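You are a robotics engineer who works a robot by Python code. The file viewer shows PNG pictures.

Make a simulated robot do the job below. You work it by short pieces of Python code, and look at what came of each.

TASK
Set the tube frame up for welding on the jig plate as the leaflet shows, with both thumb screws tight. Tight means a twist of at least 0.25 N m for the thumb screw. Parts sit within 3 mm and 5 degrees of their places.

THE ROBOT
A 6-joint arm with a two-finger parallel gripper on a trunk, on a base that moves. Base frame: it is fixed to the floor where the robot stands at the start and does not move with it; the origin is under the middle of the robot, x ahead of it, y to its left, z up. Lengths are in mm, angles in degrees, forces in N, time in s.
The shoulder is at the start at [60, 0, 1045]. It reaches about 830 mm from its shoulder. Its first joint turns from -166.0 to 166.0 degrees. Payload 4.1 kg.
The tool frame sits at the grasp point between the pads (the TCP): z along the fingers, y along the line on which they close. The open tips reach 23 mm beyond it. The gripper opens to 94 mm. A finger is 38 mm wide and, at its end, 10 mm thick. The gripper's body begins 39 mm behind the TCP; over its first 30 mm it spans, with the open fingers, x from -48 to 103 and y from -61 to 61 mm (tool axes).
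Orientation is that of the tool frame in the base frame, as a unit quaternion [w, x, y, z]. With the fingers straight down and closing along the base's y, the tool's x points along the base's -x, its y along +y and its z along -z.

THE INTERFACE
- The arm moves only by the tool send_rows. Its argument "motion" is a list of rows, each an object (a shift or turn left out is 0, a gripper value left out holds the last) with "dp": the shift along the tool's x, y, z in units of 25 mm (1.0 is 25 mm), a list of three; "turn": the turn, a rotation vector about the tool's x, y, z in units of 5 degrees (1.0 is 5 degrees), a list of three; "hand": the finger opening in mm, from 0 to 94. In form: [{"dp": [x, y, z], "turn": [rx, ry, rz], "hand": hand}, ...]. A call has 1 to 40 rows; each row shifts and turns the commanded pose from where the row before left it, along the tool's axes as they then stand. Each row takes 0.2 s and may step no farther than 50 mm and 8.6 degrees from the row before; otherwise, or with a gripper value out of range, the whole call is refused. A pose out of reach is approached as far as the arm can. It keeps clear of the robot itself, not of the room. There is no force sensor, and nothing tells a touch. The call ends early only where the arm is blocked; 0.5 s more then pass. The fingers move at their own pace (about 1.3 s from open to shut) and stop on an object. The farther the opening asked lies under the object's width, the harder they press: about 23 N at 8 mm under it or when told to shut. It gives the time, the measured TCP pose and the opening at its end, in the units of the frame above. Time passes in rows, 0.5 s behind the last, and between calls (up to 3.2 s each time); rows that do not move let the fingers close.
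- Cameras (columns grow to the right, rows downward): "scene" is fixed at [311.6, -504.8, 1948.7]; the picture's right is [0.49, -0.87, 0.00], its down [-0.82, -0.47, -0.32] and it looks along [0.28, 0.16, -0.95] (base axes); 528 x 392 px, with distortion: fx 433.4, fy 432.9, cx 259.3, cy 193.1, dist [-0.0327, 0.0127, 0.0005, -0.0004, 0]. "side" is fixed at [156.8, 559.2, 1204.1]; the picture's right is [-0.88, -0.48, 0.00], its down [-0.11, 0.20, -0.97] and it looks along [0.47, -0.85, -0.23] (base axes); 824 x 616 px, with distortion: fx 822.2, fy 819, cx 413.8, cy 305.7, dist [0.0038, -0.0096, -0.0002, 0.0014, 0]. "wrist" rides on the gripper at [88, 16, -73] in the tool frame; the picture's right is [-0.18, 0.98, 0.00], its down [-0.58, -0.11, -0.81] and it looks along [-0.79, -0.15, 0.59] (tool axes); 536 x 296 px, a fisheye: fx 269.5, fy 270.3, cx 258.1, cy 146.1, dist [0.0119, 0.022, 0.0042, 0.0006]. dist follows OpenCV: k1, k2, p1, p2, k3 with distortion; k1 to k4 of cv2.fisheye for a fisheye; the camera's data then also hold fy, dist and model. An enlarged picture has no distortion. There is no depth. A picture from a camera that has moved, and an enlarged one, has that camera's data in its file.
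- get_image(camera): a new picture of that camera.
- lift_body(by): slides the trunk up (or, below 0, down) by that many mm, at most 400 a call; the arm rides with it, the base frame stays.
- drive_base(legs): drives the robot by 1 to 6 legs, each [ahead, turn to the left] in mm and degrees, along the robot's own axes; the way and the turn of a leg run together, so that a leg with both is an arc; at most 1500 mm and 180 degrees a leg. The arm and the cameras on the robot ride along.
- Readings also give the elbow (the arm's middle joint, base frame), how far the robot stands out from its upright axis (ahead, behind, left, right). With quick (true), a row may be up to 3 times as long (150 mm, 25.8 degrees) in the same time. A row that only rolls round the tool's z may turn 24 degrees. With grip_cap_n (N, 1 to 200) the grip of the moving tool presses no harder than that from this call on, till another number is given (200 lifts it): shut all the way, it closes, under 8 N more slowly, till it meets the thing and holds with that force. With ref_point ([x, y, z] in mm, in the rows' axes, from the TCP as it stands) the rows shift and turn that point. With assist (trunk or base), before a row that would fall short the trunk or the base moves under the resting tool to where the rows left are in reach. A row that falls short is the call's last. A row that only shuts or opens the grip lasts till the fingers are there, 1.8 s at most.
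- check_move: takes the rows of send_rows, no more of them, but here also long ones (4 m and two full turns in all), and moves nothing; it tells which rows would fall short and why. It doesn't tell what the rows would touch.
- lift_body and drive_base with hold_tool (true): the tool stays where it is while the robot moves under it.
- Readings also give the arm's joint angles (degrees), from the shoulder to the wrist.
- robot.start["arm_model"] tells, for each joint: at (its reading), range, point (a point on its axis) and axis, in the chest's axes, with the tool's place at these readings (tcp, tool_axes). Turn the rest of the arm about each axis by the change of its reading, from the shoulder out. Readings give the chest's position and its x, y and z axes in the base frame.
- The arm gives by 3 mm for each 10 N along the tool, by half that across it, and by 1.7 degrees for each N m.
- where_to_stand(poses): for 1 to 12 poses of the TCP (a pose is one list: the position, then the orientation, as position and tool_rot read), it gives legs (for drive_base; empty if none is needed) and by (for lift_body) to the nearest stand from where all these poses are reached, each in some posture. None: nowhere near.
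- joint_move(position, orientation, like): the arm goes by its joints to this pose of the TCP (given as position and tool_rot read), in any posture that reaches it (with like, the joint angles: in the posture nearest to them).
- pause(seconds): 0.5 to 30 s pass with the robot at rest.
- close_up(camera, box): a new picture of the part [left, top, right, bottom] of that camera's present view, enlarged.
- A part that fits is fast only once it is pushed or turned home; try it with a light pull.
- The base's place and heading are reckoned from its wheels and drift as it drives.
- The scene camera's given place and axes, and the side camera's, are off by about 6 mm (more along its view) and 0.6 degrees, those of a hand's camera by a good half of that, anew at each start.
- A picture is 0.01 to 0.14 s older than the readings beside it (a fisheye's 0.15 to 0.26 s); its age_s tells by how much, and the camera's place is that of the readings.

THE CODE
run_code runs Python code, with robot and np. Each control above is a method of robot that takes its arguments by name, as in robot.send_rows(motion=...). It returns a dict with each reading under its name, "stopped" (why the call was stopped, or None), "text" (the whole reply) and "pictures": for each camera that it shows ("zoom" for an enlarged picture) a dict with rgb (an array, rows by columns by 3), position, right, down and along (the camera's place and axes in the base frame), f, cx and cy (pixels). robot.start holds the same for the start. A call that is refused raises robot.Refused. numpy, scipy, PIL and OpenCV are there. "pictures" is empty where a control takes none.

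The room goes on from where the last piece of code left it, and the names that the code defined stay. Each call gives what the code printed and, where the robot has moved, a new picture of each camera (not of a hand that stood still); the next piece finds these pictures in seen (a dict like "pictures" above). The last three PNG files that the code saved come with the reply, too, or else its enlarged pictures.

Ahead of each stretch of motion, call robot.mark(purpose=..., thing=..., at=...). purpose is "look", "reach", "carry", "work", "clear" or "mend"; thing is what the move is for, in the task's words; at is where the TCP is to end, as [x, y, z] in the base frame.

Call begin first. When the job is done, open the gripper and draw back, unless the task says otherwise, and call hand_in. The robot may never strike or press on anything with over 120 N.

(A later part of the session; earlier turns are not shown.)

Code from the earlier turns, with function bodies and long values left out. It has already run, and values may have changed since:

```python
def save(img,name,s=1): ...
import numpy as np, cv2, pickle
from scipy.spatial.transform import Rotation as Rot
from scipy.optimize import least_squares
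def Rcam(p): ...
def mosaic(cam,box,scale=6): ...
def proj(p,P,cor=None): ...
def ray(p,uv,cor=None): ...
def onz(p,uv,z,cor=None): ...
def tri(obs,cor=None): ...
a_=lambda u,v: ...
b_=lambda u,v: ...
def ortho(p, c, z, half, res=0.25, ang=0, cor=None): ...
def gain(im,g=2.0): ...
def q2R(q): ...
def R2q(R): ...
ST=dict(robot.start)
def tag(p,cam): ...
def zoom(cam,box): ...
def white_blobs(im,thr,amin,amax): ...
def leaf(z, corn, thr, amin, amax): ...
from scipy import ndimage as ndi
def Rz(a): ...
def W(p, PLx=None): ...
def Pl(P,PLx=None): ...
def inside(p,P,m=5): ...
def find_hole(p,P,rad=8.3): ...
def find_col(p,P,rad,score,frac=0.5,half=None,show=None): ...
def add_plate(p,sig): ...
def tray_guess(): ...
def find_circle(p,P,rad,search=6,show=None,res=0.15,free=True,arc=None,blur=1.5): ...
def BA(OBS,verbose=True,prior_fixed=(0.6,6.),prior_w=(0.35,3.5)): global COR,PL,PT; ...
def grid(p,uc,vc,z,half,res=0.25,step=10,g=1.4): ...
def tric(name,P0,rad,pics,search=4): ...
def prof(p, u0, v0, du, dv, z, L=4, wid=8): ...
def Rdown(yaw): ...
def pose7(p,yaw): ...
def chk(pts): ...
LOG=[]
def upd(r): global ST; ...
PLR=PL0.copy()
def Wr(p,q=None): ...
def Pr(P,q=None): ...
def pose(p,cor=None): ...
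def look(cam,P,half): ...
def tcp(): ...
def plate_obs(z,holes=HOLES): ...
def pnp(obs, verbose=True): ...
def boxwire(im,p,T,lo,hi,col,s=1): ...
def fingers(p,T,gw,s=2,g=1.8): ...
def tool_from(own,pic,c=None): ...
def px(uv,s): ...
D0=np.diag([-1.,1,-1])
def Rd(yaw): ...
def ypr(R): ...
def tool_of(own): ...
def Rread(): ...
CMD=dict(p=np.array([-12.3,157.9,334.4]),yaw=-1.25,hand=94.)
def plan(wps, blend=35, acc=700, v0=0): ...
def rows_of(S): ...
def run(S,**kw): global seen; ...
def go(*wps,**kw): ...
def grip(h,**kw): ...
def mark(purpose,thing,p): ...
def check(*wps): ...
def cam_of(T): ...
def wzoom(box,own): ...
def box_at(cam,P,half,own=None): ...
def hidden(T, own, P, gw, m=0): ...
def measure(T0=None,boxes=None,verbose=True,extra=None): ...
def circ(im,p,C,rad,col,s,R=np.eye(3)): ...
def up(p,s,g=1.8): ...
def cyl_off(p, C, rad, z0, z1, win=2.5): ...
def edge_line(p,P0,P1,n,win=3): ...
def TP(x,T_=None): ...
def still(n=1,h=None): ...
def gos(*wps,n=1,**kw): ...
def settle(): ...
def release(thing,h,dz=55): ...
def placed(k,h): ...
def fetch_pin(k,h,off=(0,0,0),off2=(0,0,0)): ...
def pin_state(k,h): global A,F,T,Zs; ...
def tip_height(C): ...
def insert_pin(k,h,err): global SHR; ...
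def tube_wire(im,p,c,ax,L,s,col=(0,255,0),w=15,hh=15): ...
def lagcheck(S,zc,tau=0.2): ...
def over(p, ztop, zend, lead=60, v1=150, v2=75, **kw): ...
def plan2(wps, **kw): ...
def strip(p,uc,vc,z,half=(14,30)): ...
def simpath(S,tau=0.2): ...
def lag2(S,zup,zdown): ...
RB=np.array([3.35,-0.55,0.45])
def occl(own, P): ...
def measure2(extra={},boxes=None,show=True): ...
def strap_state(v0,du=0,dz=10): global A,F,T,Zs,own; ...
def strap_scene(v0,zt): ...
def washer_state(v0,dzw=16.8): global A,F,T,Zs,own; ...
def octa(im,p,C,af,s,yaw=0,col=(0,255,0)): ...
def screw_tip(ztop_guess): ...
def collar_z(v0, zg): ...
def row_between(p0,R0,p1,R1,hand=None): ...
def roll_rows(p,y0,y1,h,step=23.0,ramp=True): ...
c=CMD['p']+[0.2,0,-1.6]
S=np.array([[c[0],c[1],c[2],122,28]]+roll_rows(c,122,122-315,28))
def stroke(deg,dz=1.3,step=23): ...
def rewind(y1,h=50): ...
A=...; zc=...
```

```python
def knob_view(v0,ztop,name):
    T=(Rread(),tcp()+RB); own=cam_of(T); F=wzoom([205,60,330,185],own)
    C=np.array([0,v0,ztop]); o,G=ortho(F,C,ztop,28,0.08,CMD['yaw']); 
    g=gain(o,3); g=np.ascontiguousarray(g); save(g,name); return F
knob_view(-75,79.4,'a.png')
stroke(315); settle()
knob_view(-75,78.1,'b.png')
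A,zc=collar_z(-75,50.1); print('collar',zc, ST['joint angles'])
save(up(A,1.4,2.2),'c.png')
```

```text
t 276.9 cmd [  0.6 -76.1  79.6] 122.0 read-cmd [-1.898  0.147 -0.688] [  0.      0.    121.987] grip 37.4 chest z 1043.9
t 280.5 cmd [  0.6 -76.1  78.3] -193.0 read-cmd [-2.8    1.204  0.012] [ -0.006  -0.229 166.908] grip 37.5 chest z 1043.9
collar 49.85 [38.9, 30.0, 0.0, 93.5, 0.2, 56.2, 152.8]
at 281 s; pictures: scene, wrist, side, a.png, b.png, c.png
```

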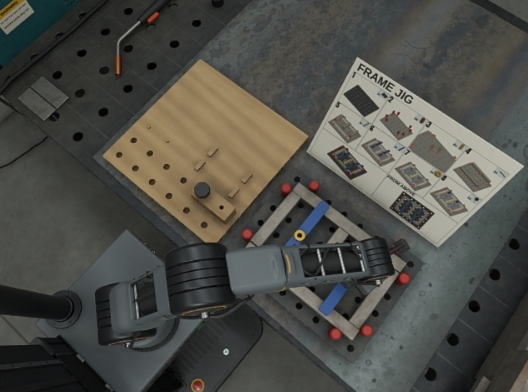

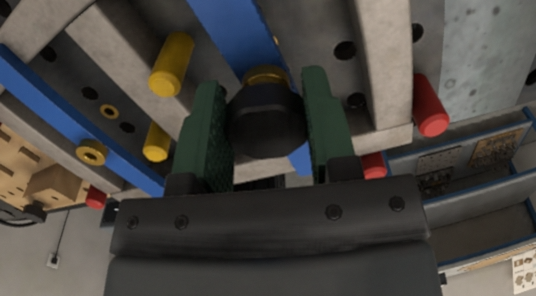

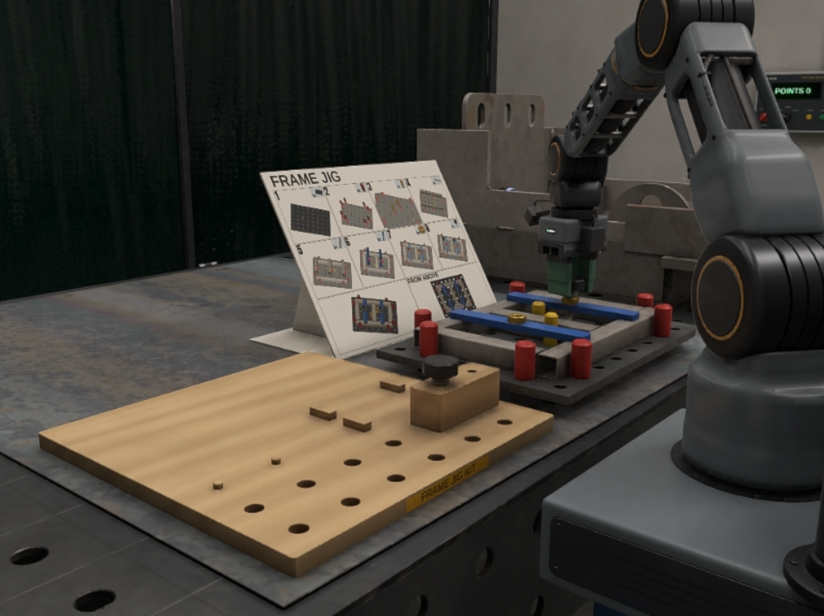

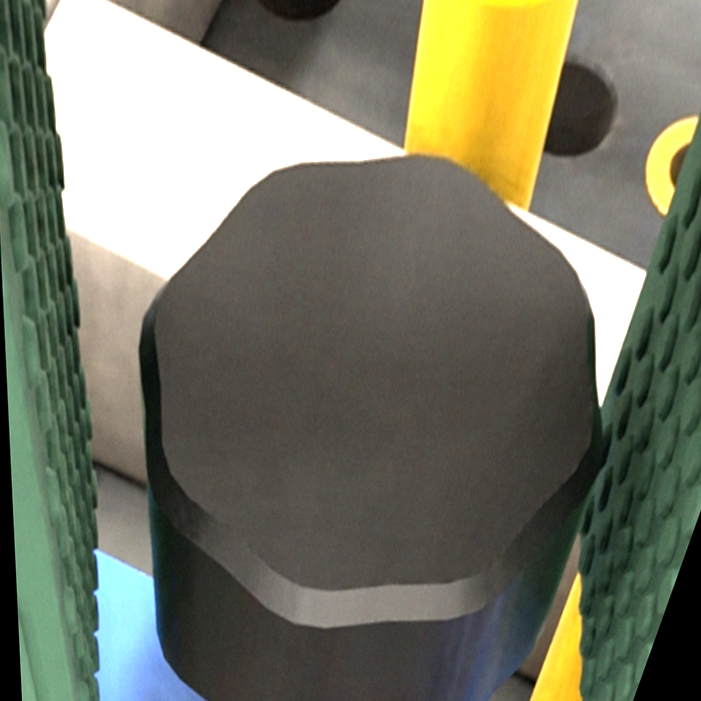

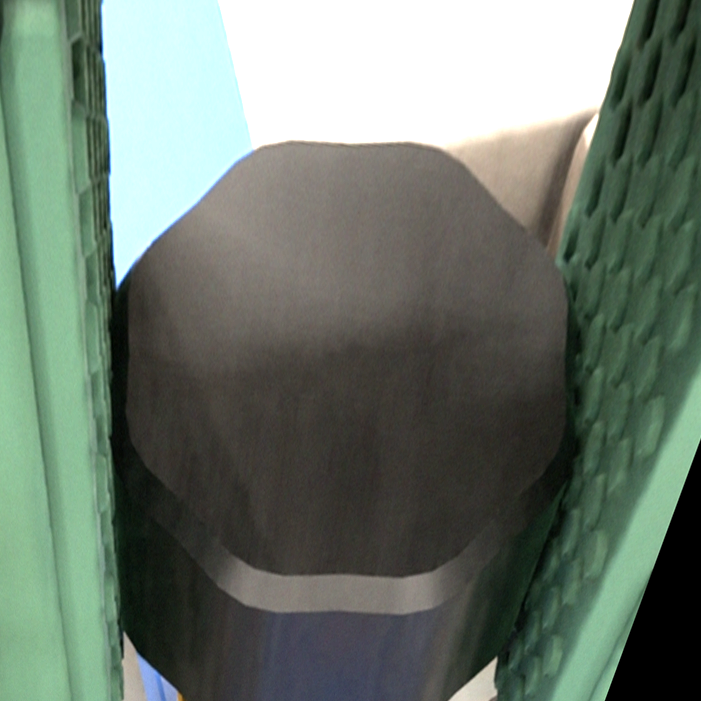

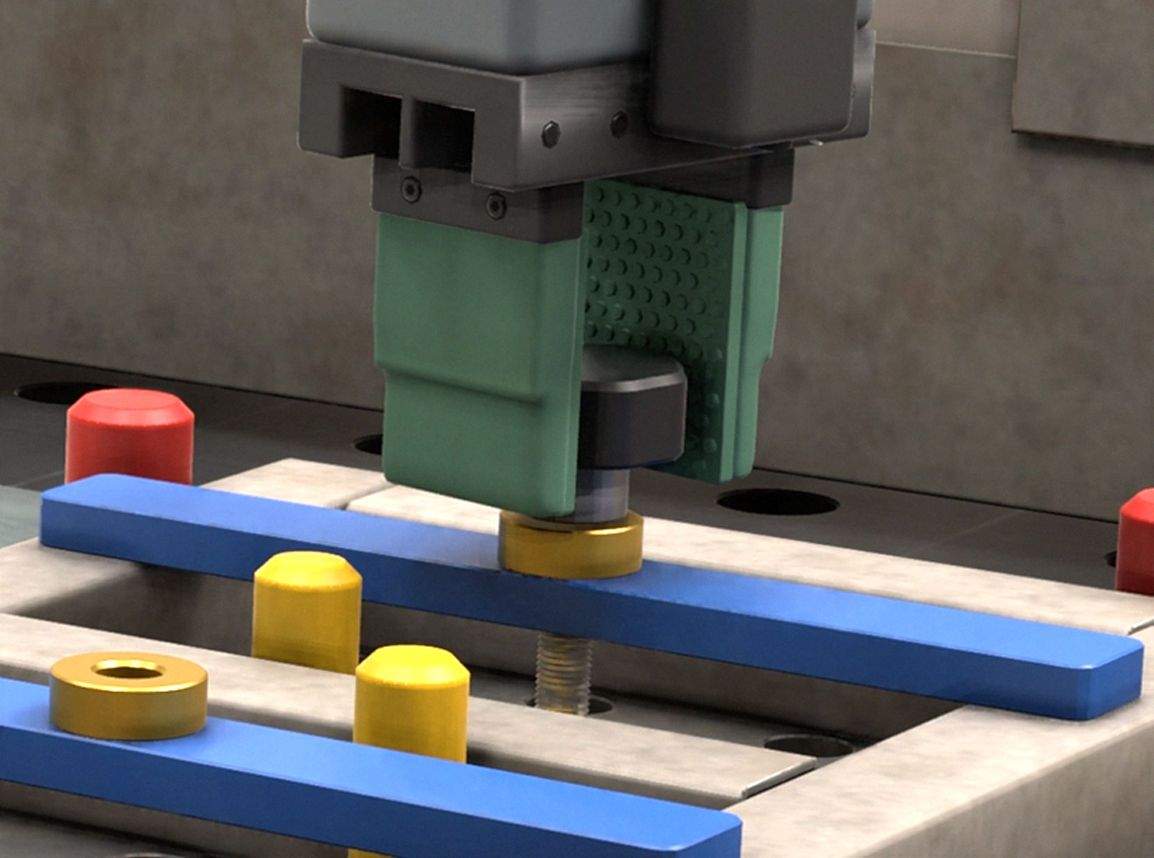

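```python
def knob_twist(dzk):
    # knob's turn relative to the fingers, from the outline of its top face (tool frame)
    T=(D0,np.zeros(3)); own=cam_of(T); F=wzoom([205,60,330,185],own)
    th=np.radians(np.r_[np.arange(-52,53,2),np.arange(140,221,2)]); rr=np.arange(15.2,21.5,0.04)
    P=np.stack([np.outer(np.cos(th),rr),np.outer(np.sin(th),rr),np.full((len(th),len(rr)),dzk)],-1)
    c=np.zeros(2)
    for it in range(2):
        uv=proj(F,P+np.append(c,0)).astype(np.float32); im=cv2.remap(F['rgb'].astype(np.float32),uv[...,0],uv[...,1],cv2.INTER_CUBIC)
        g=np.linalg.norm(ndi.gaussian_filter1d(np.log(im+15),3,axis=1,order=1),axis=2)
        far=np.abs(th)<1.2
        r=rr[g.argmax(1)]
        k=far
        Am=np.stack([np.ones(k.sum()),np.sin(th[k]),np.cos(8*th[k]),np.sin(8*th[k]),np.cos(th[k])],1)
        s=least_squares(lambda x:np.append(Am@x-r[k],(x[0]-18.2)*3),[18.2,0,-0.4,0,0],loss='soft_l1',f_scale=0.1); x=s.x
        c=c+[x[4],x[1]]
    return np.degrees(np.arctan2(-x[3],-x[2]))/8,np.hypot(x[2],x[3]),c,np.median(np.abs(s.fun))
def lag(): return (ypr(Rread())[2]-CMD['yaw']+180)%360-180
print('twist',knob_twist(-0.8),'lag',lag())
rewind(122)
stroke(180,dz=1.0); settle()
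print('twist',knob_twist(-0.8),'lag',lag(),ST['joint angles'],ST['grip_width'])
A,zc=collar_z(-75,49.3); print('collar',zc)
save(up(A,1.4,2.2),'c.png')
```

```text
twist (np.float64(-0.8742825511952315), np.float64(0.5299631917317886), array([0.492, 0.077]), np.float64(0.018762784105069485)) lag -0.09181120561947864
t 281.8 cmd [  0.6 -76.1  78.3] -193.0 read-cmd [-3.802  1.125 -0.988] [ -0.009  -0.344 166.908] grip 49.6 chest z 1043.9
t 285.3 cmd [  0.6 -76.1  78.3] 122.0 read-cmd [-2.272  1.096 -0.988] [  0.    0.  122.4] grip 49.6 chest z 1043.9
t 286.0 cmd [  0.6 -76.1  78.3] 122.0 read-cmd [-2.434  0.863 -1.288] [ -0.116   0.302 121.733] grip 38.5 chest z 1043.9
t 288.4 cmd [  0.6 -76.1  77.3] -58.0 read-cmd [-3.936  1.304 -0.388] [  0.256   0.013 -57.759] grip 38.5 chest z 1044.4
twist (np.float64(-0.64016488601085), np.float64(0.5134814108295629), array([ 2.713, -0.116]), np.float64(0.017714731324355526)) lag -0.0774531516459831 [39.0, 30.1, 0.0, 93.8, 0.3, 56.2, 17.8] 38.5
collar 49.5
at 289 s; pictures: scene, wrist, side, c.png
```

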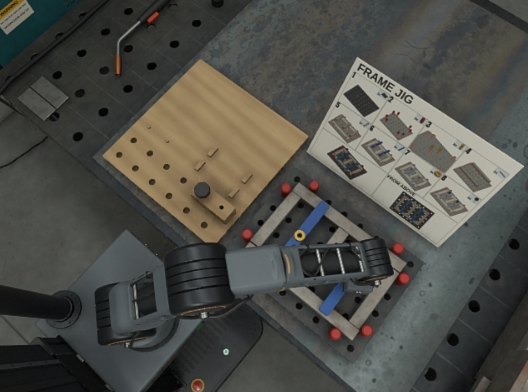

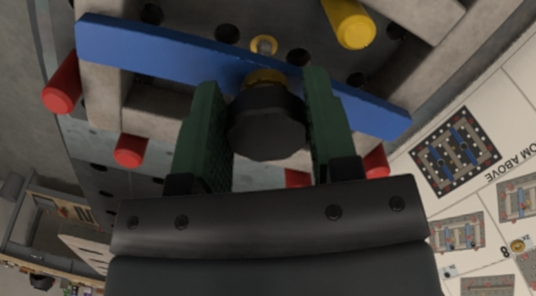

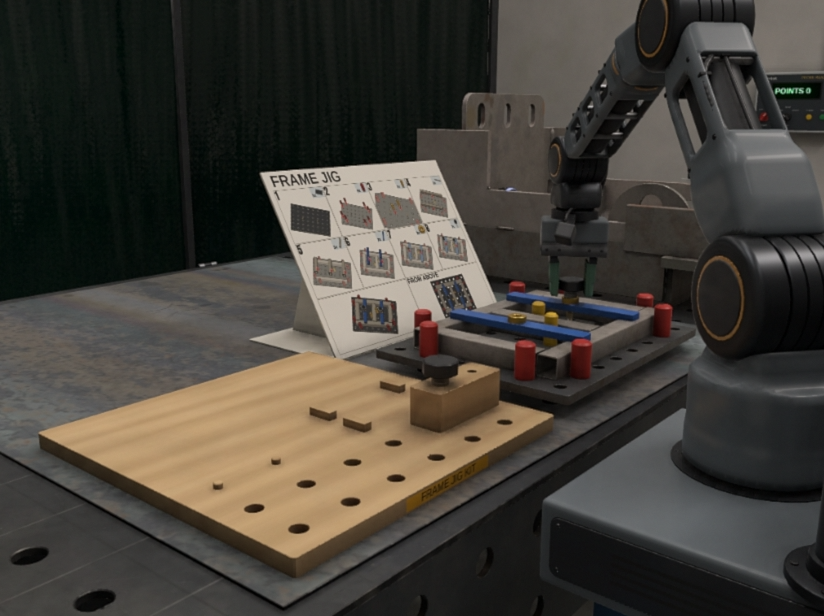

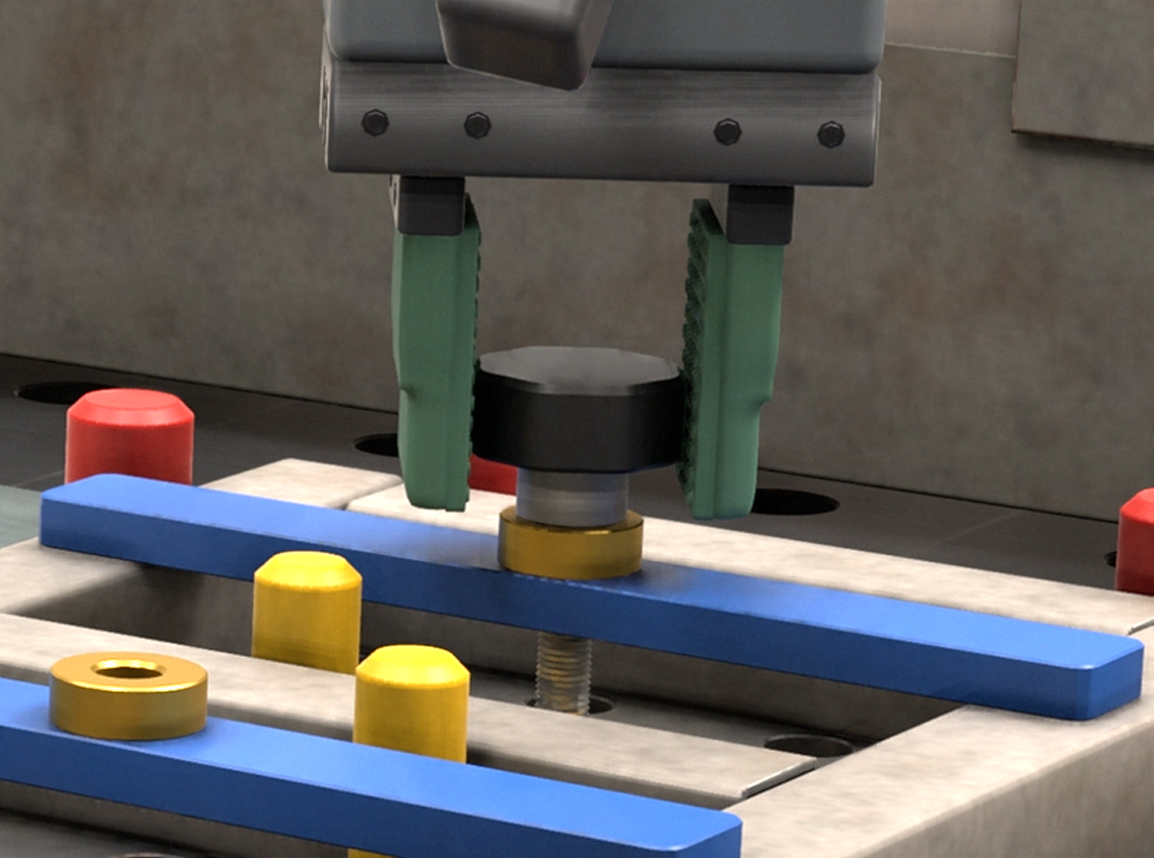

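```python
def step_turn(d,n=2):
    c=CMD['p']; y0=CMD['yaw']
    r=robot.send_rows(motion=rows_of(np.array([[c[0],c[1],c[2],y0-d*(i+1)/n,28] for i in range(n)])))
    CMD.update(yaw=y0-d,R=Rd(y0-d),hand=28); upd(r)
    tw=knob_twist(-0.8); print('yaw',CMD['yaw'],'lag',round(lag(),2),'twist',round(tw[0],2),tw[2],'grip',ST['grip_width'],'stopped',r['stopped'])
    if r['stopped']: raise RuntimeError(r['text'])
    return tw[0],lag()
for i in range(7):
    tw,lg=step_turn(18)
    if tw>0.8 or lg>0.6: break
```

```text
yaw -76.0 lag 0.28 twist -0.65 [ 2.771 -0.156] grip 38.6 stopped None
yaw -94.0 lag 0.26 twist 10.64 [-0.757 -0.05 ] grip 38.0 stopped None
at 291 s; pictures: scene, wrist, side, 576_zoom.png, 578_zoom.png
```

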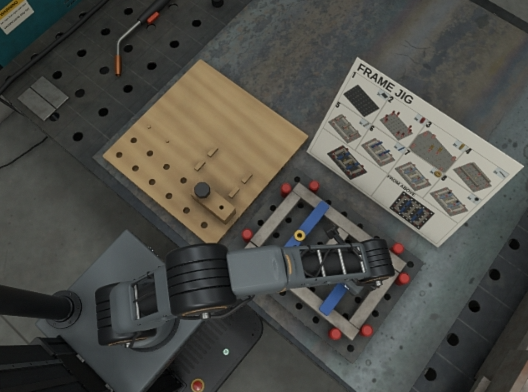

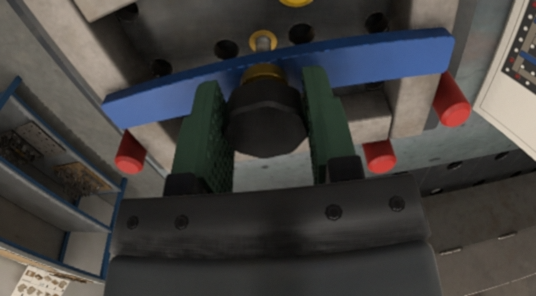

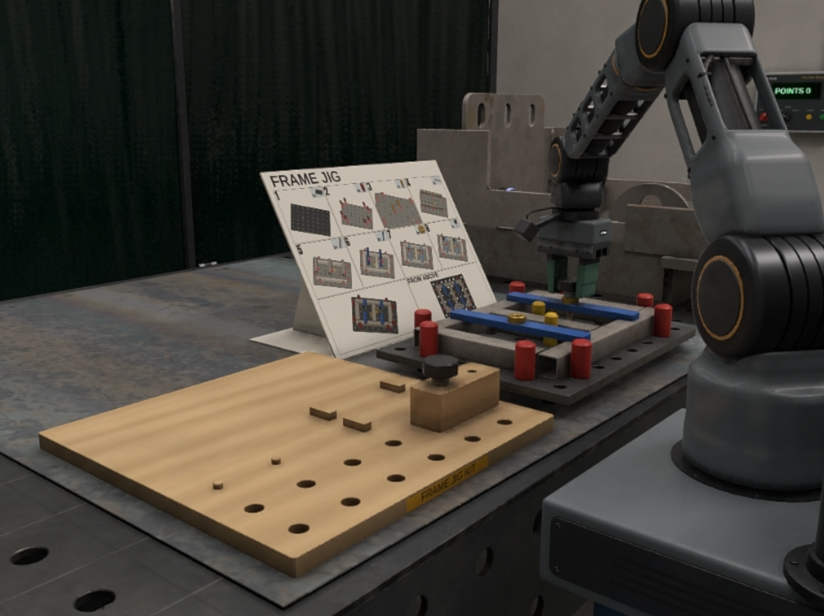

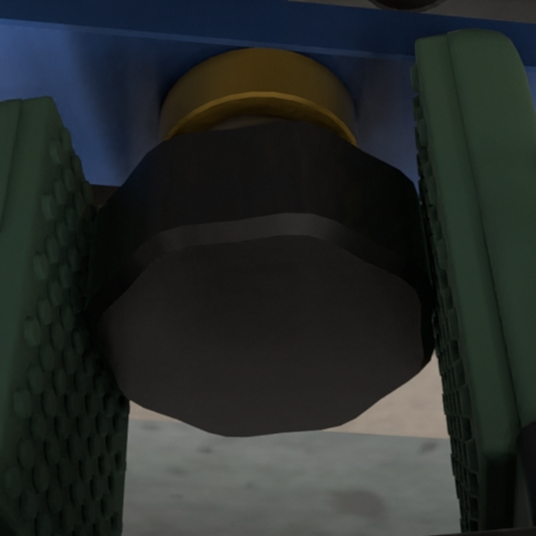

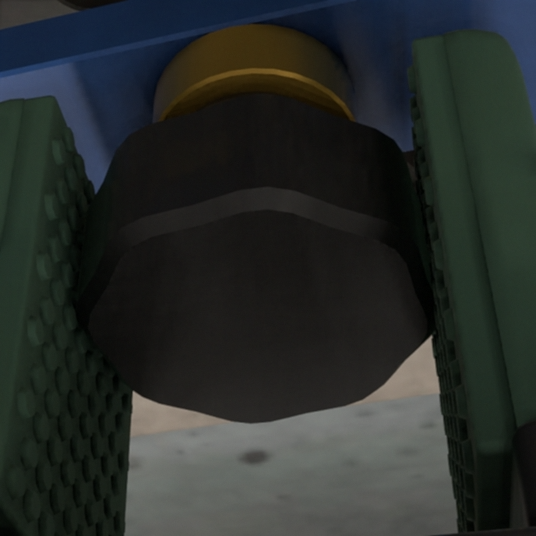

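```python
settle(); print(ST['text']); print('lag',lag(),ypr(Rread()),tcp()+RB,knob_twist(-0.8))
for st,p,R in LOG[-14:]:
    y=ypr(Rz(PLR[3]).T@q2R(st['tool_rot'])); yc=ypr(R)[2]
    print(st['t'],round(yc,1),'lag',round((y[2]-yc+180)%360-180,2),'tilt',y[:2],'pos',Pr(st['position'])+RB,'j',st['joint angles'][0],st['joint angles'][4],st['joint angles'][6],'g',st['grip_width'])
A,zc=collar_z(-75,49.3); print('collar',zc)
save(up(A,1.4,2.2),'c.png'); knob_view(-75,77,'a.png')
```

```text
t: 291.4
position: [530.3, -611.9, 962.3]
tool_rot: [0.0, 0.788, 0.616, 0.001]
grip_width: 38.1
joint angles: [39.0, 30.2, 0.0, 93.5, 0.0, 56.2, 53.6]
elbow: [336.9, -380.6, 1296.7]
trunk travel left (down, up): [-475.0, 115.0]
robot x, y, heading: [159.4, -221.6, -11.1]
stands out: [495.0, 255.0, 268.0, 362.0]
chest position: [159.7, -224.6, 1043.9]
chest axes: [[0.9802, -0.1982, 0.0001], [0.1982, 0.9802, 0.0003], [-0.0002, -0.0003, 1.0]]
lag 0.25631301327734946 [  0.085  -0.076 -93.744] [ -0.084 -75.364  76.362] (np.float64(10.694143924534744), np.float64(0.4939439225525255), array([-0.78 , -0.032]), np.float64(0.03291722437636224))
271.9 167.0 lag 0.04 tilt [0. 0.] pos [  1.561 -75.474  79.962] j 38.8 0.0 152.9 g 38.6
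272.7 167.0 lag 0.04 tilt [0.003 0.115] pos [  0.79  -76.832  79.562] j 39.0 0.0 152.9 g 49.6
276.1 122.0 lag 0.5 tilt [0.046 0.105] pos [  2.305 -74.527  78.962] j 38.8 0.0 -162.4 g 49.6
276.9 122.0 lag -0.01 tilt [0. 0.] pos [  2.052 -76.503  79.362] j 38.9 -0.1 -162.1 g 37.4
280.5 167.0 lag -0.09 tilt [-0.006 -0.229] pos [  1.15  -75.446  78.762] j 38.8 0.1 152.8 g 37.5
281.0 167.0 lag -0.09 tilt [-0.009 -0.344] pos [  1.15  -75.446  78.762] j 38.9 0.2 152.8 g 37.5
281.8 167.0 lag -0.09 tilt [-0.009 -0.344] pos [  0.148 -75.525  77.762] j 39.0 0.1 152.7 g 49.6
285.3 122.0 lag 0.4 tilt [0. 0.] pos [  1.678 -75.554  77.762] j 38.8 -0.2 -162.3 g 49.6
286.0 122.0 lag -0.27 tilt [-0.116  0.302] pos [  1.516 -75.787  77.462] j 38.9 -0.2 -161.8 g 38.5
288.4 -58.0 lag 0.24 tilt [0.256 0.013] pos [  0.014 -75.346  77.362] j 39.0 0.2 17.7 g 38.5
288.9 -58.0 lag -0.08 tilt [ 0.163 -0.198] pos [  0.014 -75.346  77.362] j 39.0 0.3 17.8 g 38.5
289.6 -76.0 lag 0.28 tilt [0.441 0.261] pos [ -0.431 -74.004  76.262] j 38.9 0.2 35.5 g 38.6
290.9 -94.0 lag 0.26 tilt [ 0.085 -0.076] pos [ -0.165 -75.48   76.262] j 39.0 0.1 53.4 g 38.0
291.4 -94.0 lag 0.26 tilt [ 0.085 -0.076] pos [ -0.084 -75.364  76.362] j 39.0 0.0 53.6 g 38.1
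collar 49.41
at 291 s; pictures: scene, wrist, side, c.png, a.png
```

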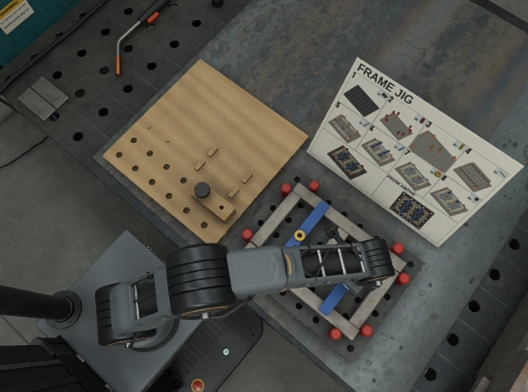

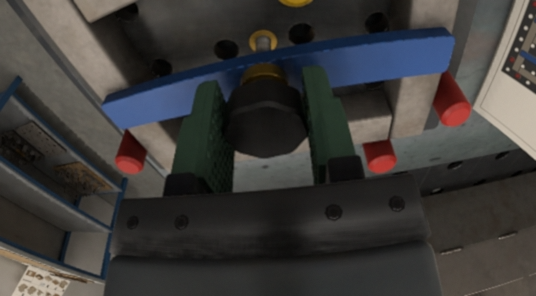

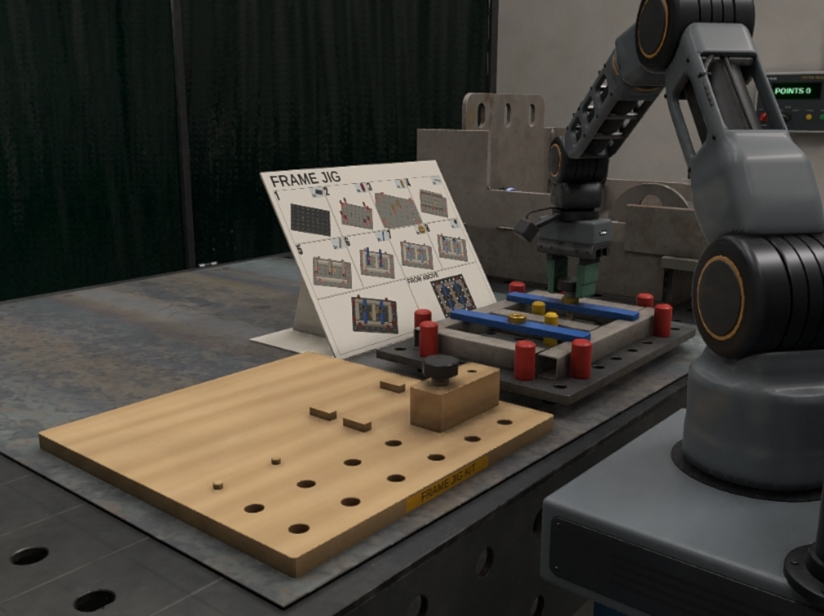

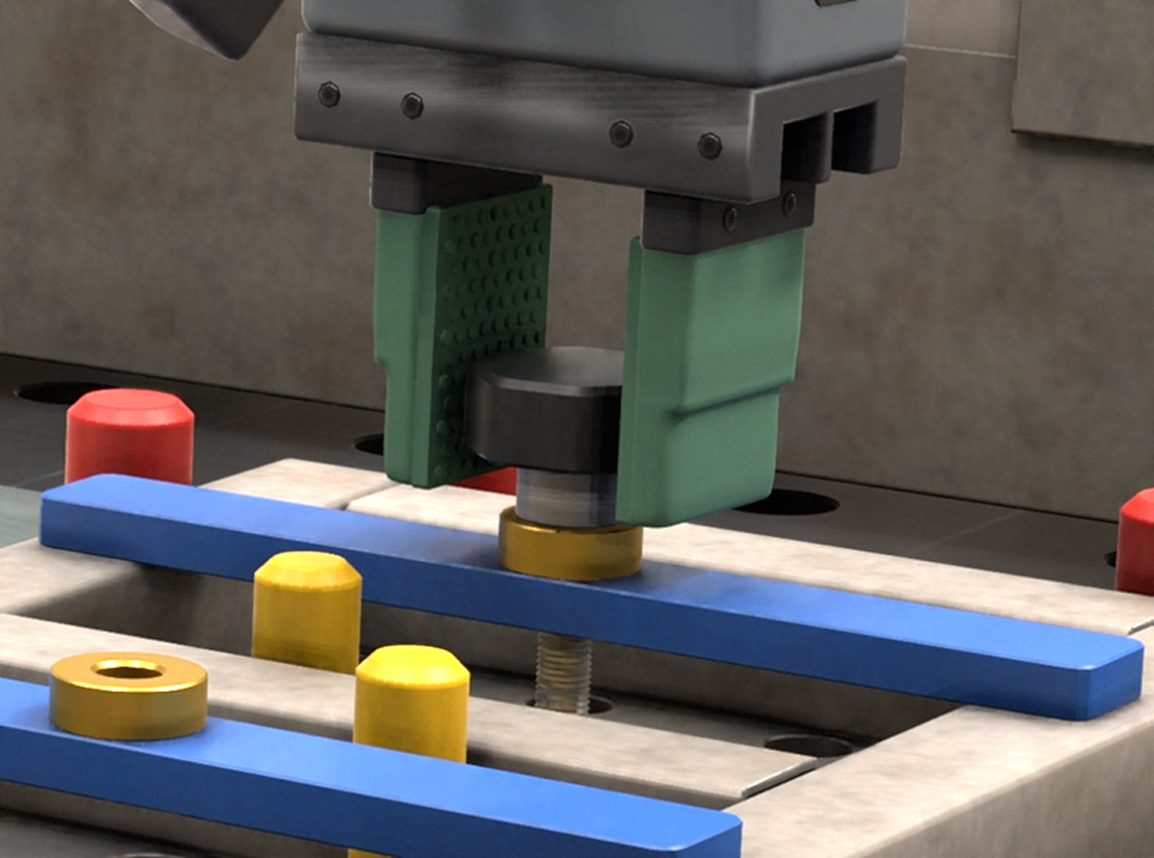

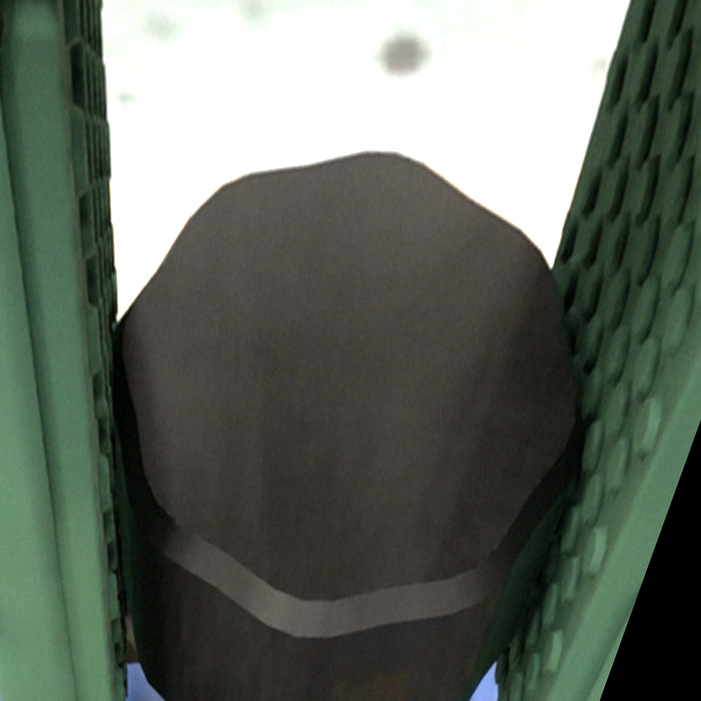

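```python
def tight_turn(d,n):
    c=CMD['p']; y0=CMD['yaw']
    r=robot.send_rows(motion=rows_of(np.array([[c[0],c[1],c[2],y0-d*(i+1)/n,0] for i in range(n)])))
    CMD.update(yaw=y0-d,R=Rd(y0-d),hand=0); upd(r); l0=lag()
    if r['stopped']: raise RuntimeError(r['text'])
    settle(); tw=knob_twist(-0.8); j=ST['joint angles']
    print('yaw',CMD['yaw'],'lag',round(l0,2),round(lag(),2),'twist',round(tw[0],2),tw[1:3],'knob angle mod 45',round((CMD['yaw']+lag()+tw[0])%45,2),'grip',ST['grip_width'],'j',j[0],j[4],j[6],'pos',tcp()+RB)
print('before',(-93.74+10.69)%45)
tight_turn(24,6)
knob_view(-75,77,'a.png')
```

```text
before 6.950000000000003
yaw -118.0 lag 0.95 0.69 twist -22.16 (np.float64(0.5244276141613745), array([-0.61 ,  0.067])) knob angle mod 45 40.53 grip 38.3 j 38.9 -0.2 77.3 pos [ -0.584 -74.845  76.762]
at 294 s; pictures: scene, wrist, side, a.png
```

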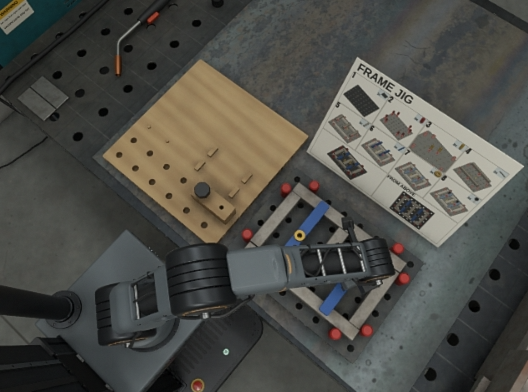

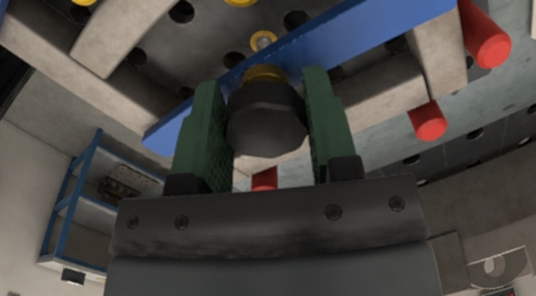

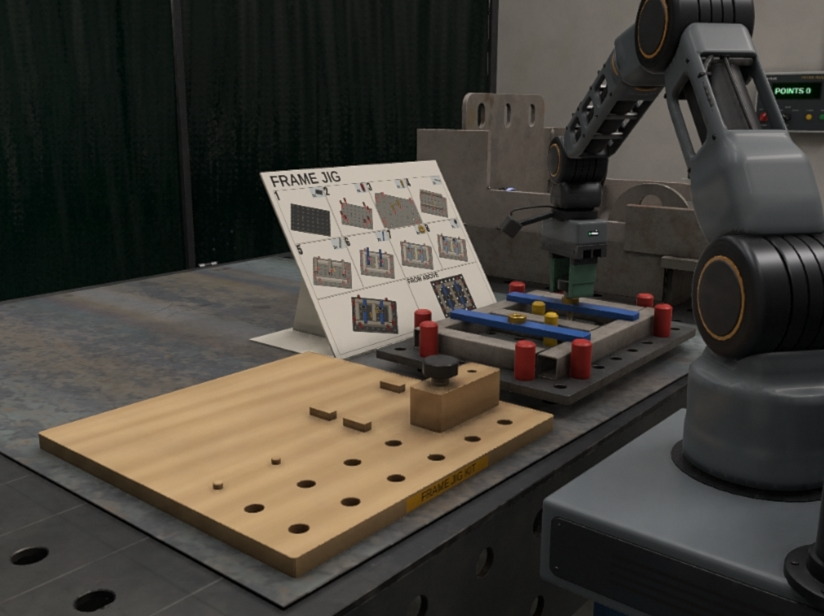

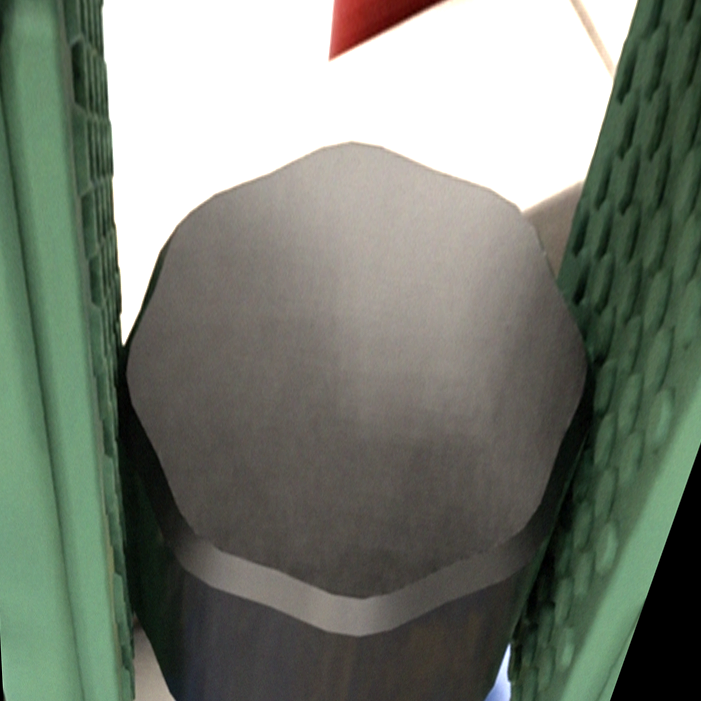

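```python
tight_turn(16,4)
A,zc=collar_z(-75,49.3); print('collar',zc)
```

```text
yaw -134.0 lag 0.48 0.12 twist -4.9 (np.float64(0.49316776752210606), array([-0.872, -0.045])) knob angle mod 45 41.22 grip 38.2 j 38.8 -0.2 93.8 pos [ -0.655 -74.451  77.162]
collar 49.05
at 295 s; pictures: scene, wrist, side, 592_zoom.png, 593_zoom.png
```

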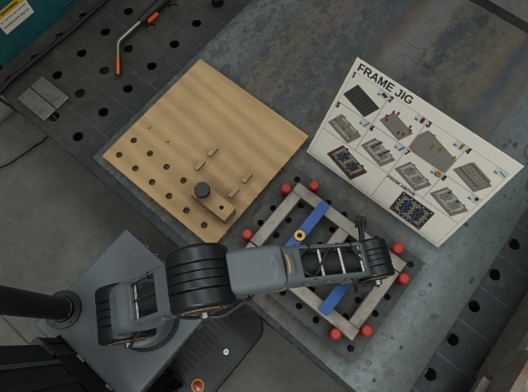

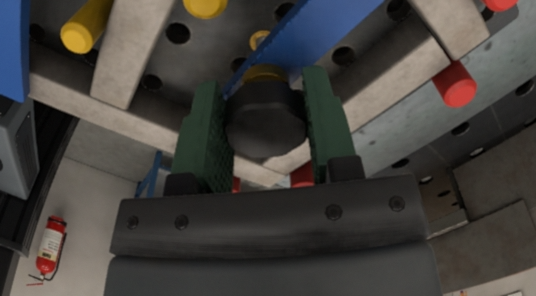

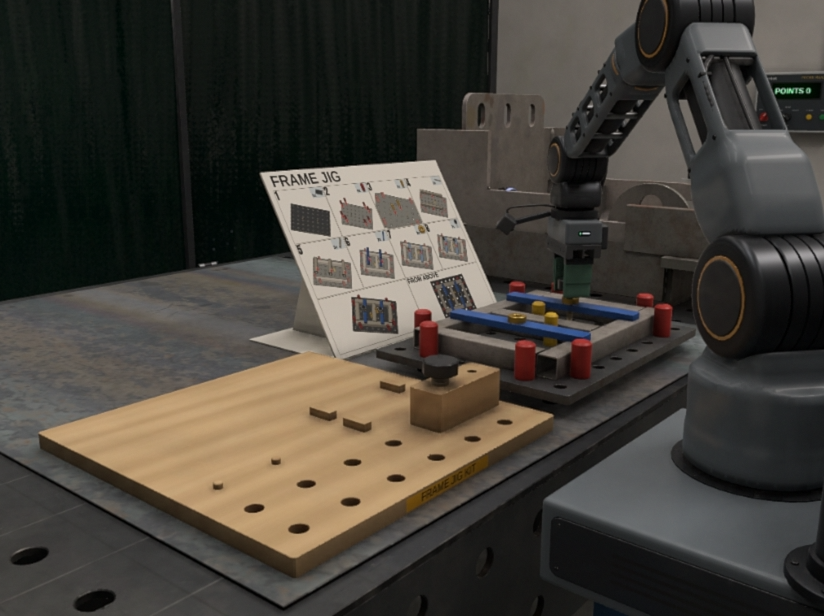

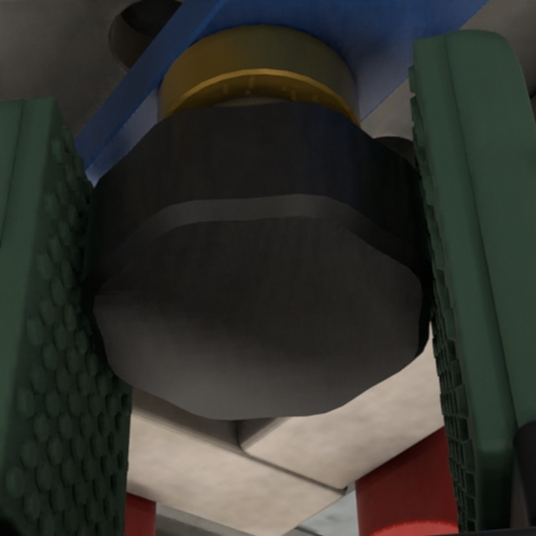

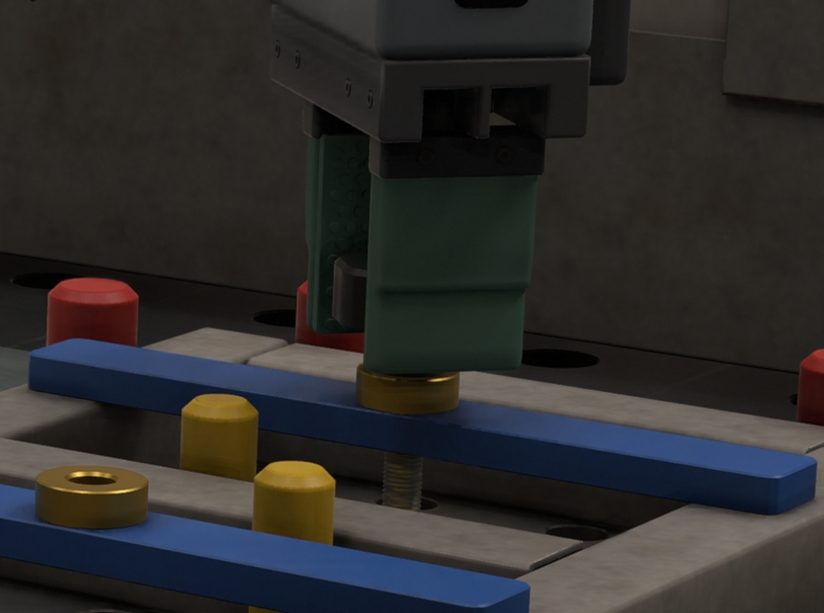

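```python
def far_views():
    own=cam_of((D0,np.zeros(3)))
    return [wzoom(b,own) for b in ([0,150,105,290],[440,170,536,290])]
def spring(V0,V1):
    # turn of the tool between two sets of pictures, from the far background
    a=[];b=[]
    for p,q in zip(V0,V1):
        g0=cv2.cvtColor(gain(p['rgb'],1.6),cv2.COLOR_RGB2GRAY); g1=cv2.cvtColor(gain(q['rgb'],1.6),cv2.COLOR_RGB2GRAY)
        f=cv2.goodFeaturesToTrack(g0,120,0.03,10)
        if f is None: continue
        f1,st,_=cv2.calcOpticalFlowPyrLK(g0,g1,f,None,winSize=(25,25),maxLevel=3); ok=st.ravel()>0
        d0=ray(p,f[ok,0])[1]; d1=ray(q,f1[ok,0])[1]
        k=(d0[:,2]>-0.55)&(np.linalg.norm(f1[ok,0]-f[ok,0],axis=1)>0.4); a.append(d0[k]); b.append(d1[k])
    a=np.vstack(a); b=np.vstack(b)
    s=least_squares(lambda x:(Rot.from_rotvec(x).apply(b)-a).ravel()*1000,np.zeros(3),loss='cauchy',f_scale=0.7)
    print('spring-back',np.degrees(s.x),'n',len(a),'med',np.median(np.abs(s.fun))); return np.degrees(s.x[2])
tight_turn(9,3)
V0=far_views(); l0=lag(); j0=ST['joint angles']
mark('clear','thumb screw',CMD['p']+[0,0,50])
grip(52); V1=far_views(); print('lag',l0,'->',lag(),j0,ST['joint angles'])
sb=spring(V0,V1); print('twist N m',-sb/1.7)
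tw=knob_twist(-0.8); print('knob angle mod 45',(CMD['yaw']+lag()+tw[0])%45,tw)
save(np.hstack([gain(v['rgb'],1.6) for v in V0]),'a.png')
```

```text
yaw -143.0 lag 1.58 1.24 twist -1.14 (np.float64(0.8043111106792641), array([-0.581,  0.021])) knob angle mod 45 37.11 grip 37.9 j 38.8 -0.2 101.9 pos [ -0.102 -75.266  77.262]
t 298.0 cmd [  0.6 -76.1  77.3] -143.0 read-cmd [-2.658  0.416 -1.488] [   0.118    0.302 -142.815] grip 51.9 chest z 1043.9
lag 1.2418790053357043 -> 0.18524446980279663 [38.8, 30.3, 0.0, 93.3, -0.2, 56.7, 101.9] [38.9, 30.4, 0.0, 93.2, -0.2, 56.7, 102.9]
spring-back [ 0.025  0.003 -1.166] n 198 med 0.17028926393922172
twist N m 0.6859803025311892
knob angle mod 45 41.49171387234841 (np.float64(4.306469402545615), np.float64(0.726699581572866), array([-0.17 , -0.912]), np.float64(0.16326956878812204))
at 298 s; pictures: scene, wrist, side, a.png
```

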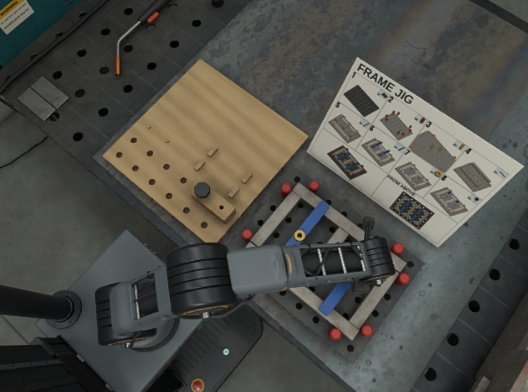

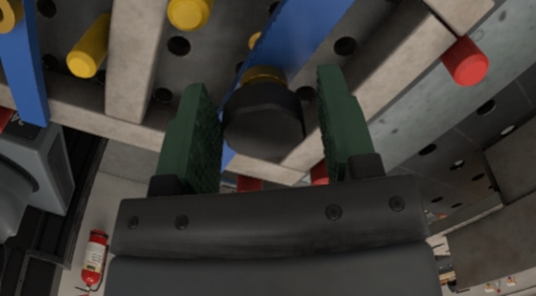

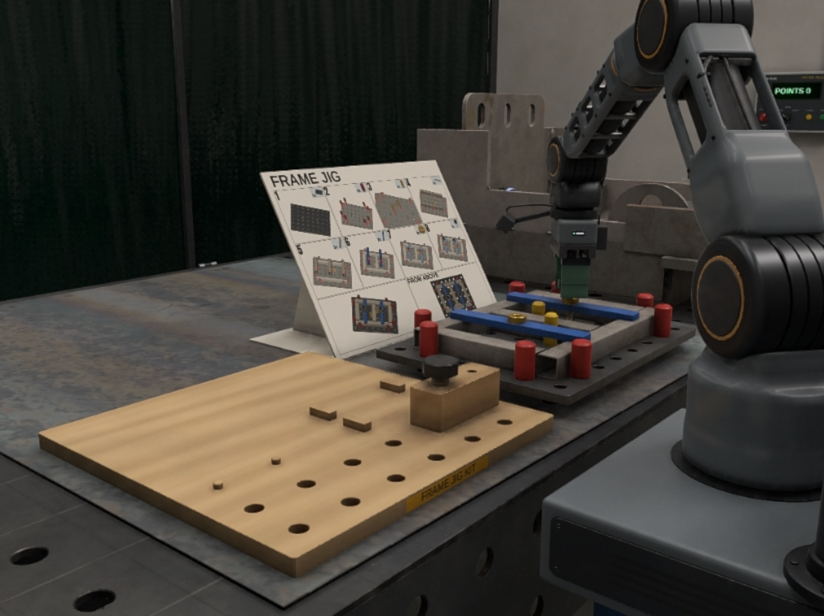

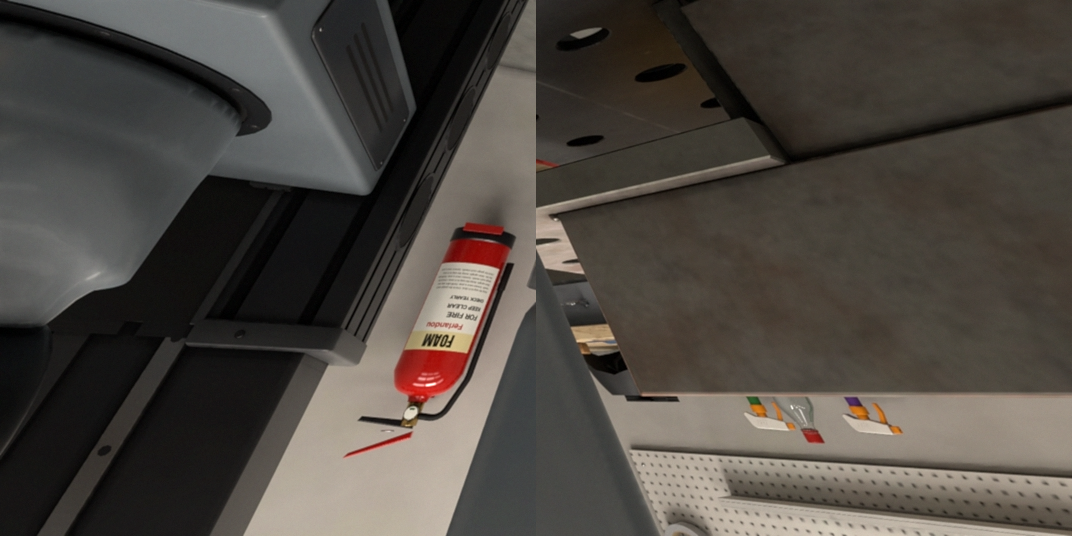

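```python
print(CMD, tcp())
```

```text
{'p': array([  0.6, -76.1,  77.3]), 'yaw': np.float64(-143.0), 'hand': np.float64(52.0), 'R': array([[ 0.799,  0.602,  0.   ],
       [ 0.602, -0.799,  0.   ],
       [ 0.   ,  0.   , -1.   ]])} [ -2.058 -75.684  75.812]
at 298 s; pictures: none, as the robot has not moved
```

```python
print(ST['joint angles'])
A=look('scene',(-62,330,58),45); B=look('side',(-62,330,40),60)
save(grid(A,-62,330,58,(30,30),0.1,10,1.3),'s2a.png'); save(B['rgb'],'s2b.png')
```

```text
[38.9, 30.4, 0.0, 93.2, -0.2, 56.7, 102.9]
at 298 s; pictures: s2a.png, s2b.png
```

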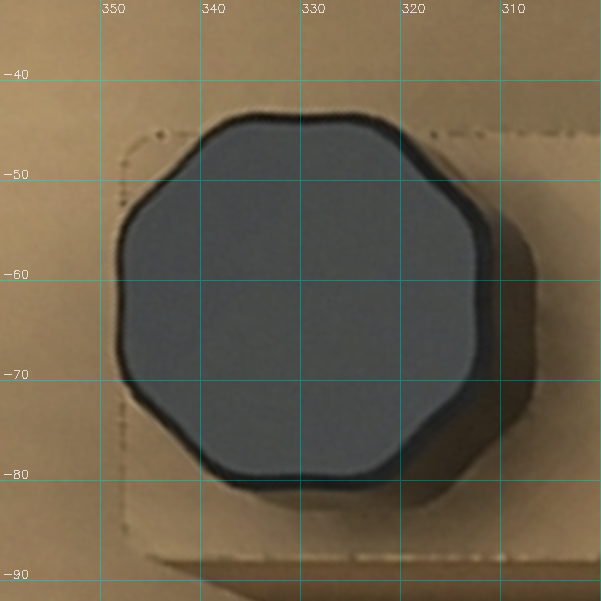

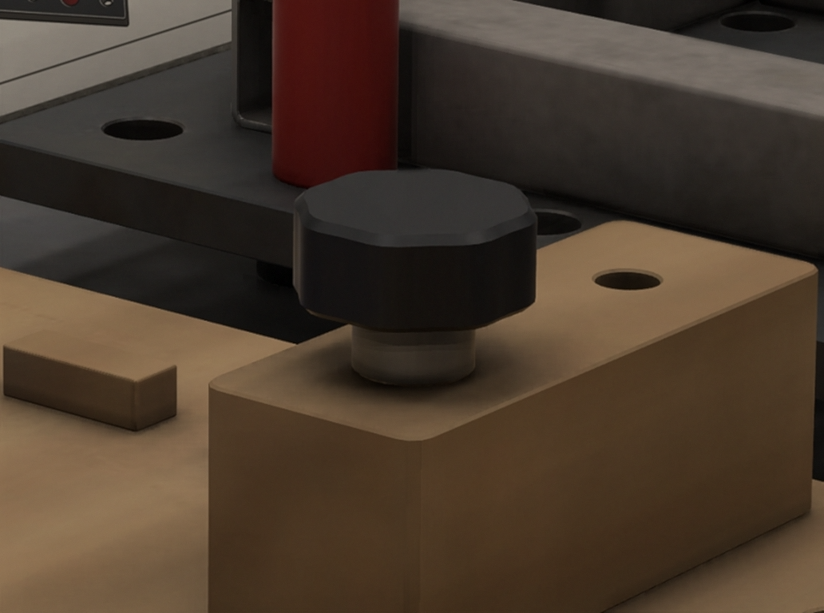

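```python
c=CMD['p'].copy()
print(check(((c[0],c[1],140),-143),((-30,130,140),-30),((-62.8,329.7,135),90),((-62.8,329.7,60),90),((-62.8,329.7,180),90),((0,75,150),135),((0,75,80),135),((0,75,80),0),((0,75,80),-100),((0,75,80),-180)))
S=plan([dict(p=(c[0],c[1],112),v=120,b=4),dict(p=(c[0],c[1],145),b=28),dict(p=(-62.8,329.7,140),yaw=90,hand=56,b=30),dict(p=(-62.8,329.7,88),v=110)])
lag2(S,104,100); print(np.round(S,1))
```

```text
every row is in reach
rows 33 drift on the way up [-0.023  0.147  0.085] on the way down [ 0.268 -1.712 -0.983]
[[   0.6  -76.1   94.7 -143.    52. ]
 [   0.6  -76.1  121.3 -143.    52. ]
 [  -1.   -65.9  144.1 -137.2   52.1]
 [  -3.2  -51.7  144.7 -129.    52.2]
 [  -5.4  -37.5  144.5 -120.9   52.4]
 [  -7.6  -23.3  144.3 -112.7   52.5]
 [  -9.9   -9.1  144.2 -104.6   52.7]
 [ -12.1    5.   144.   -96.4   52.8]
 [ -14.3   19.2  143.8  -88.3   52.9]
 [ -16.5   33.4  143.7  -80.1   53.1]
 [ -18.7   47.6  143.5  -72.    53.2]
 [ -21.    61.8  143.3  -63.8   53.4]
 [ -23.2   76.   143.1  -55.6   53.5]
 [ -25.4   90.2  143.   -47.5   53.6]
 [ -27.6  104.4  142.8  -39.3   53.8]
 [ -29.8  118.6  142.6  -31.2   53.9]
 [ -32.   132.8  142.4  -23.    54.1]
 [ -34.3  147.   142.3  -14.9   54.2]
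 [ -36.5  161.2  142.1   -6.7   54.3]
 [ -38.7  175.4  141.9    1.4   54.5]
 [ -40.9  189.6  141.7    9.6   54.6]
 [ -43.1  203.8  141.6   17.7   54.8]
 [ -45.3  218.   141.4   25.9   54.9]
 [ -47.6  232.2  141.2   34.    55. ]
 [ -49.8  246.4  141.    42.2   55.2]
 [ -52.   260.6  140.9   50.3   55.3]
 [ -54.2  274.8  140.7   58.5   55.5]
 [ -56.4  289.   140.5   66.6   55.6]
 [ -58.6  303.1  140.2   74.7   55.7]
 [ -60.6  315.9  137.1   82.1   55.9]
 [ -62.3  326.4  126.7   88.1   56. ]
 [ -62.8  329.7  103.4   90.    56. ]
 [ -62.8  329.7   88.    90.    56. ]]
at 298 s; pictures: scene, wrist, side
```

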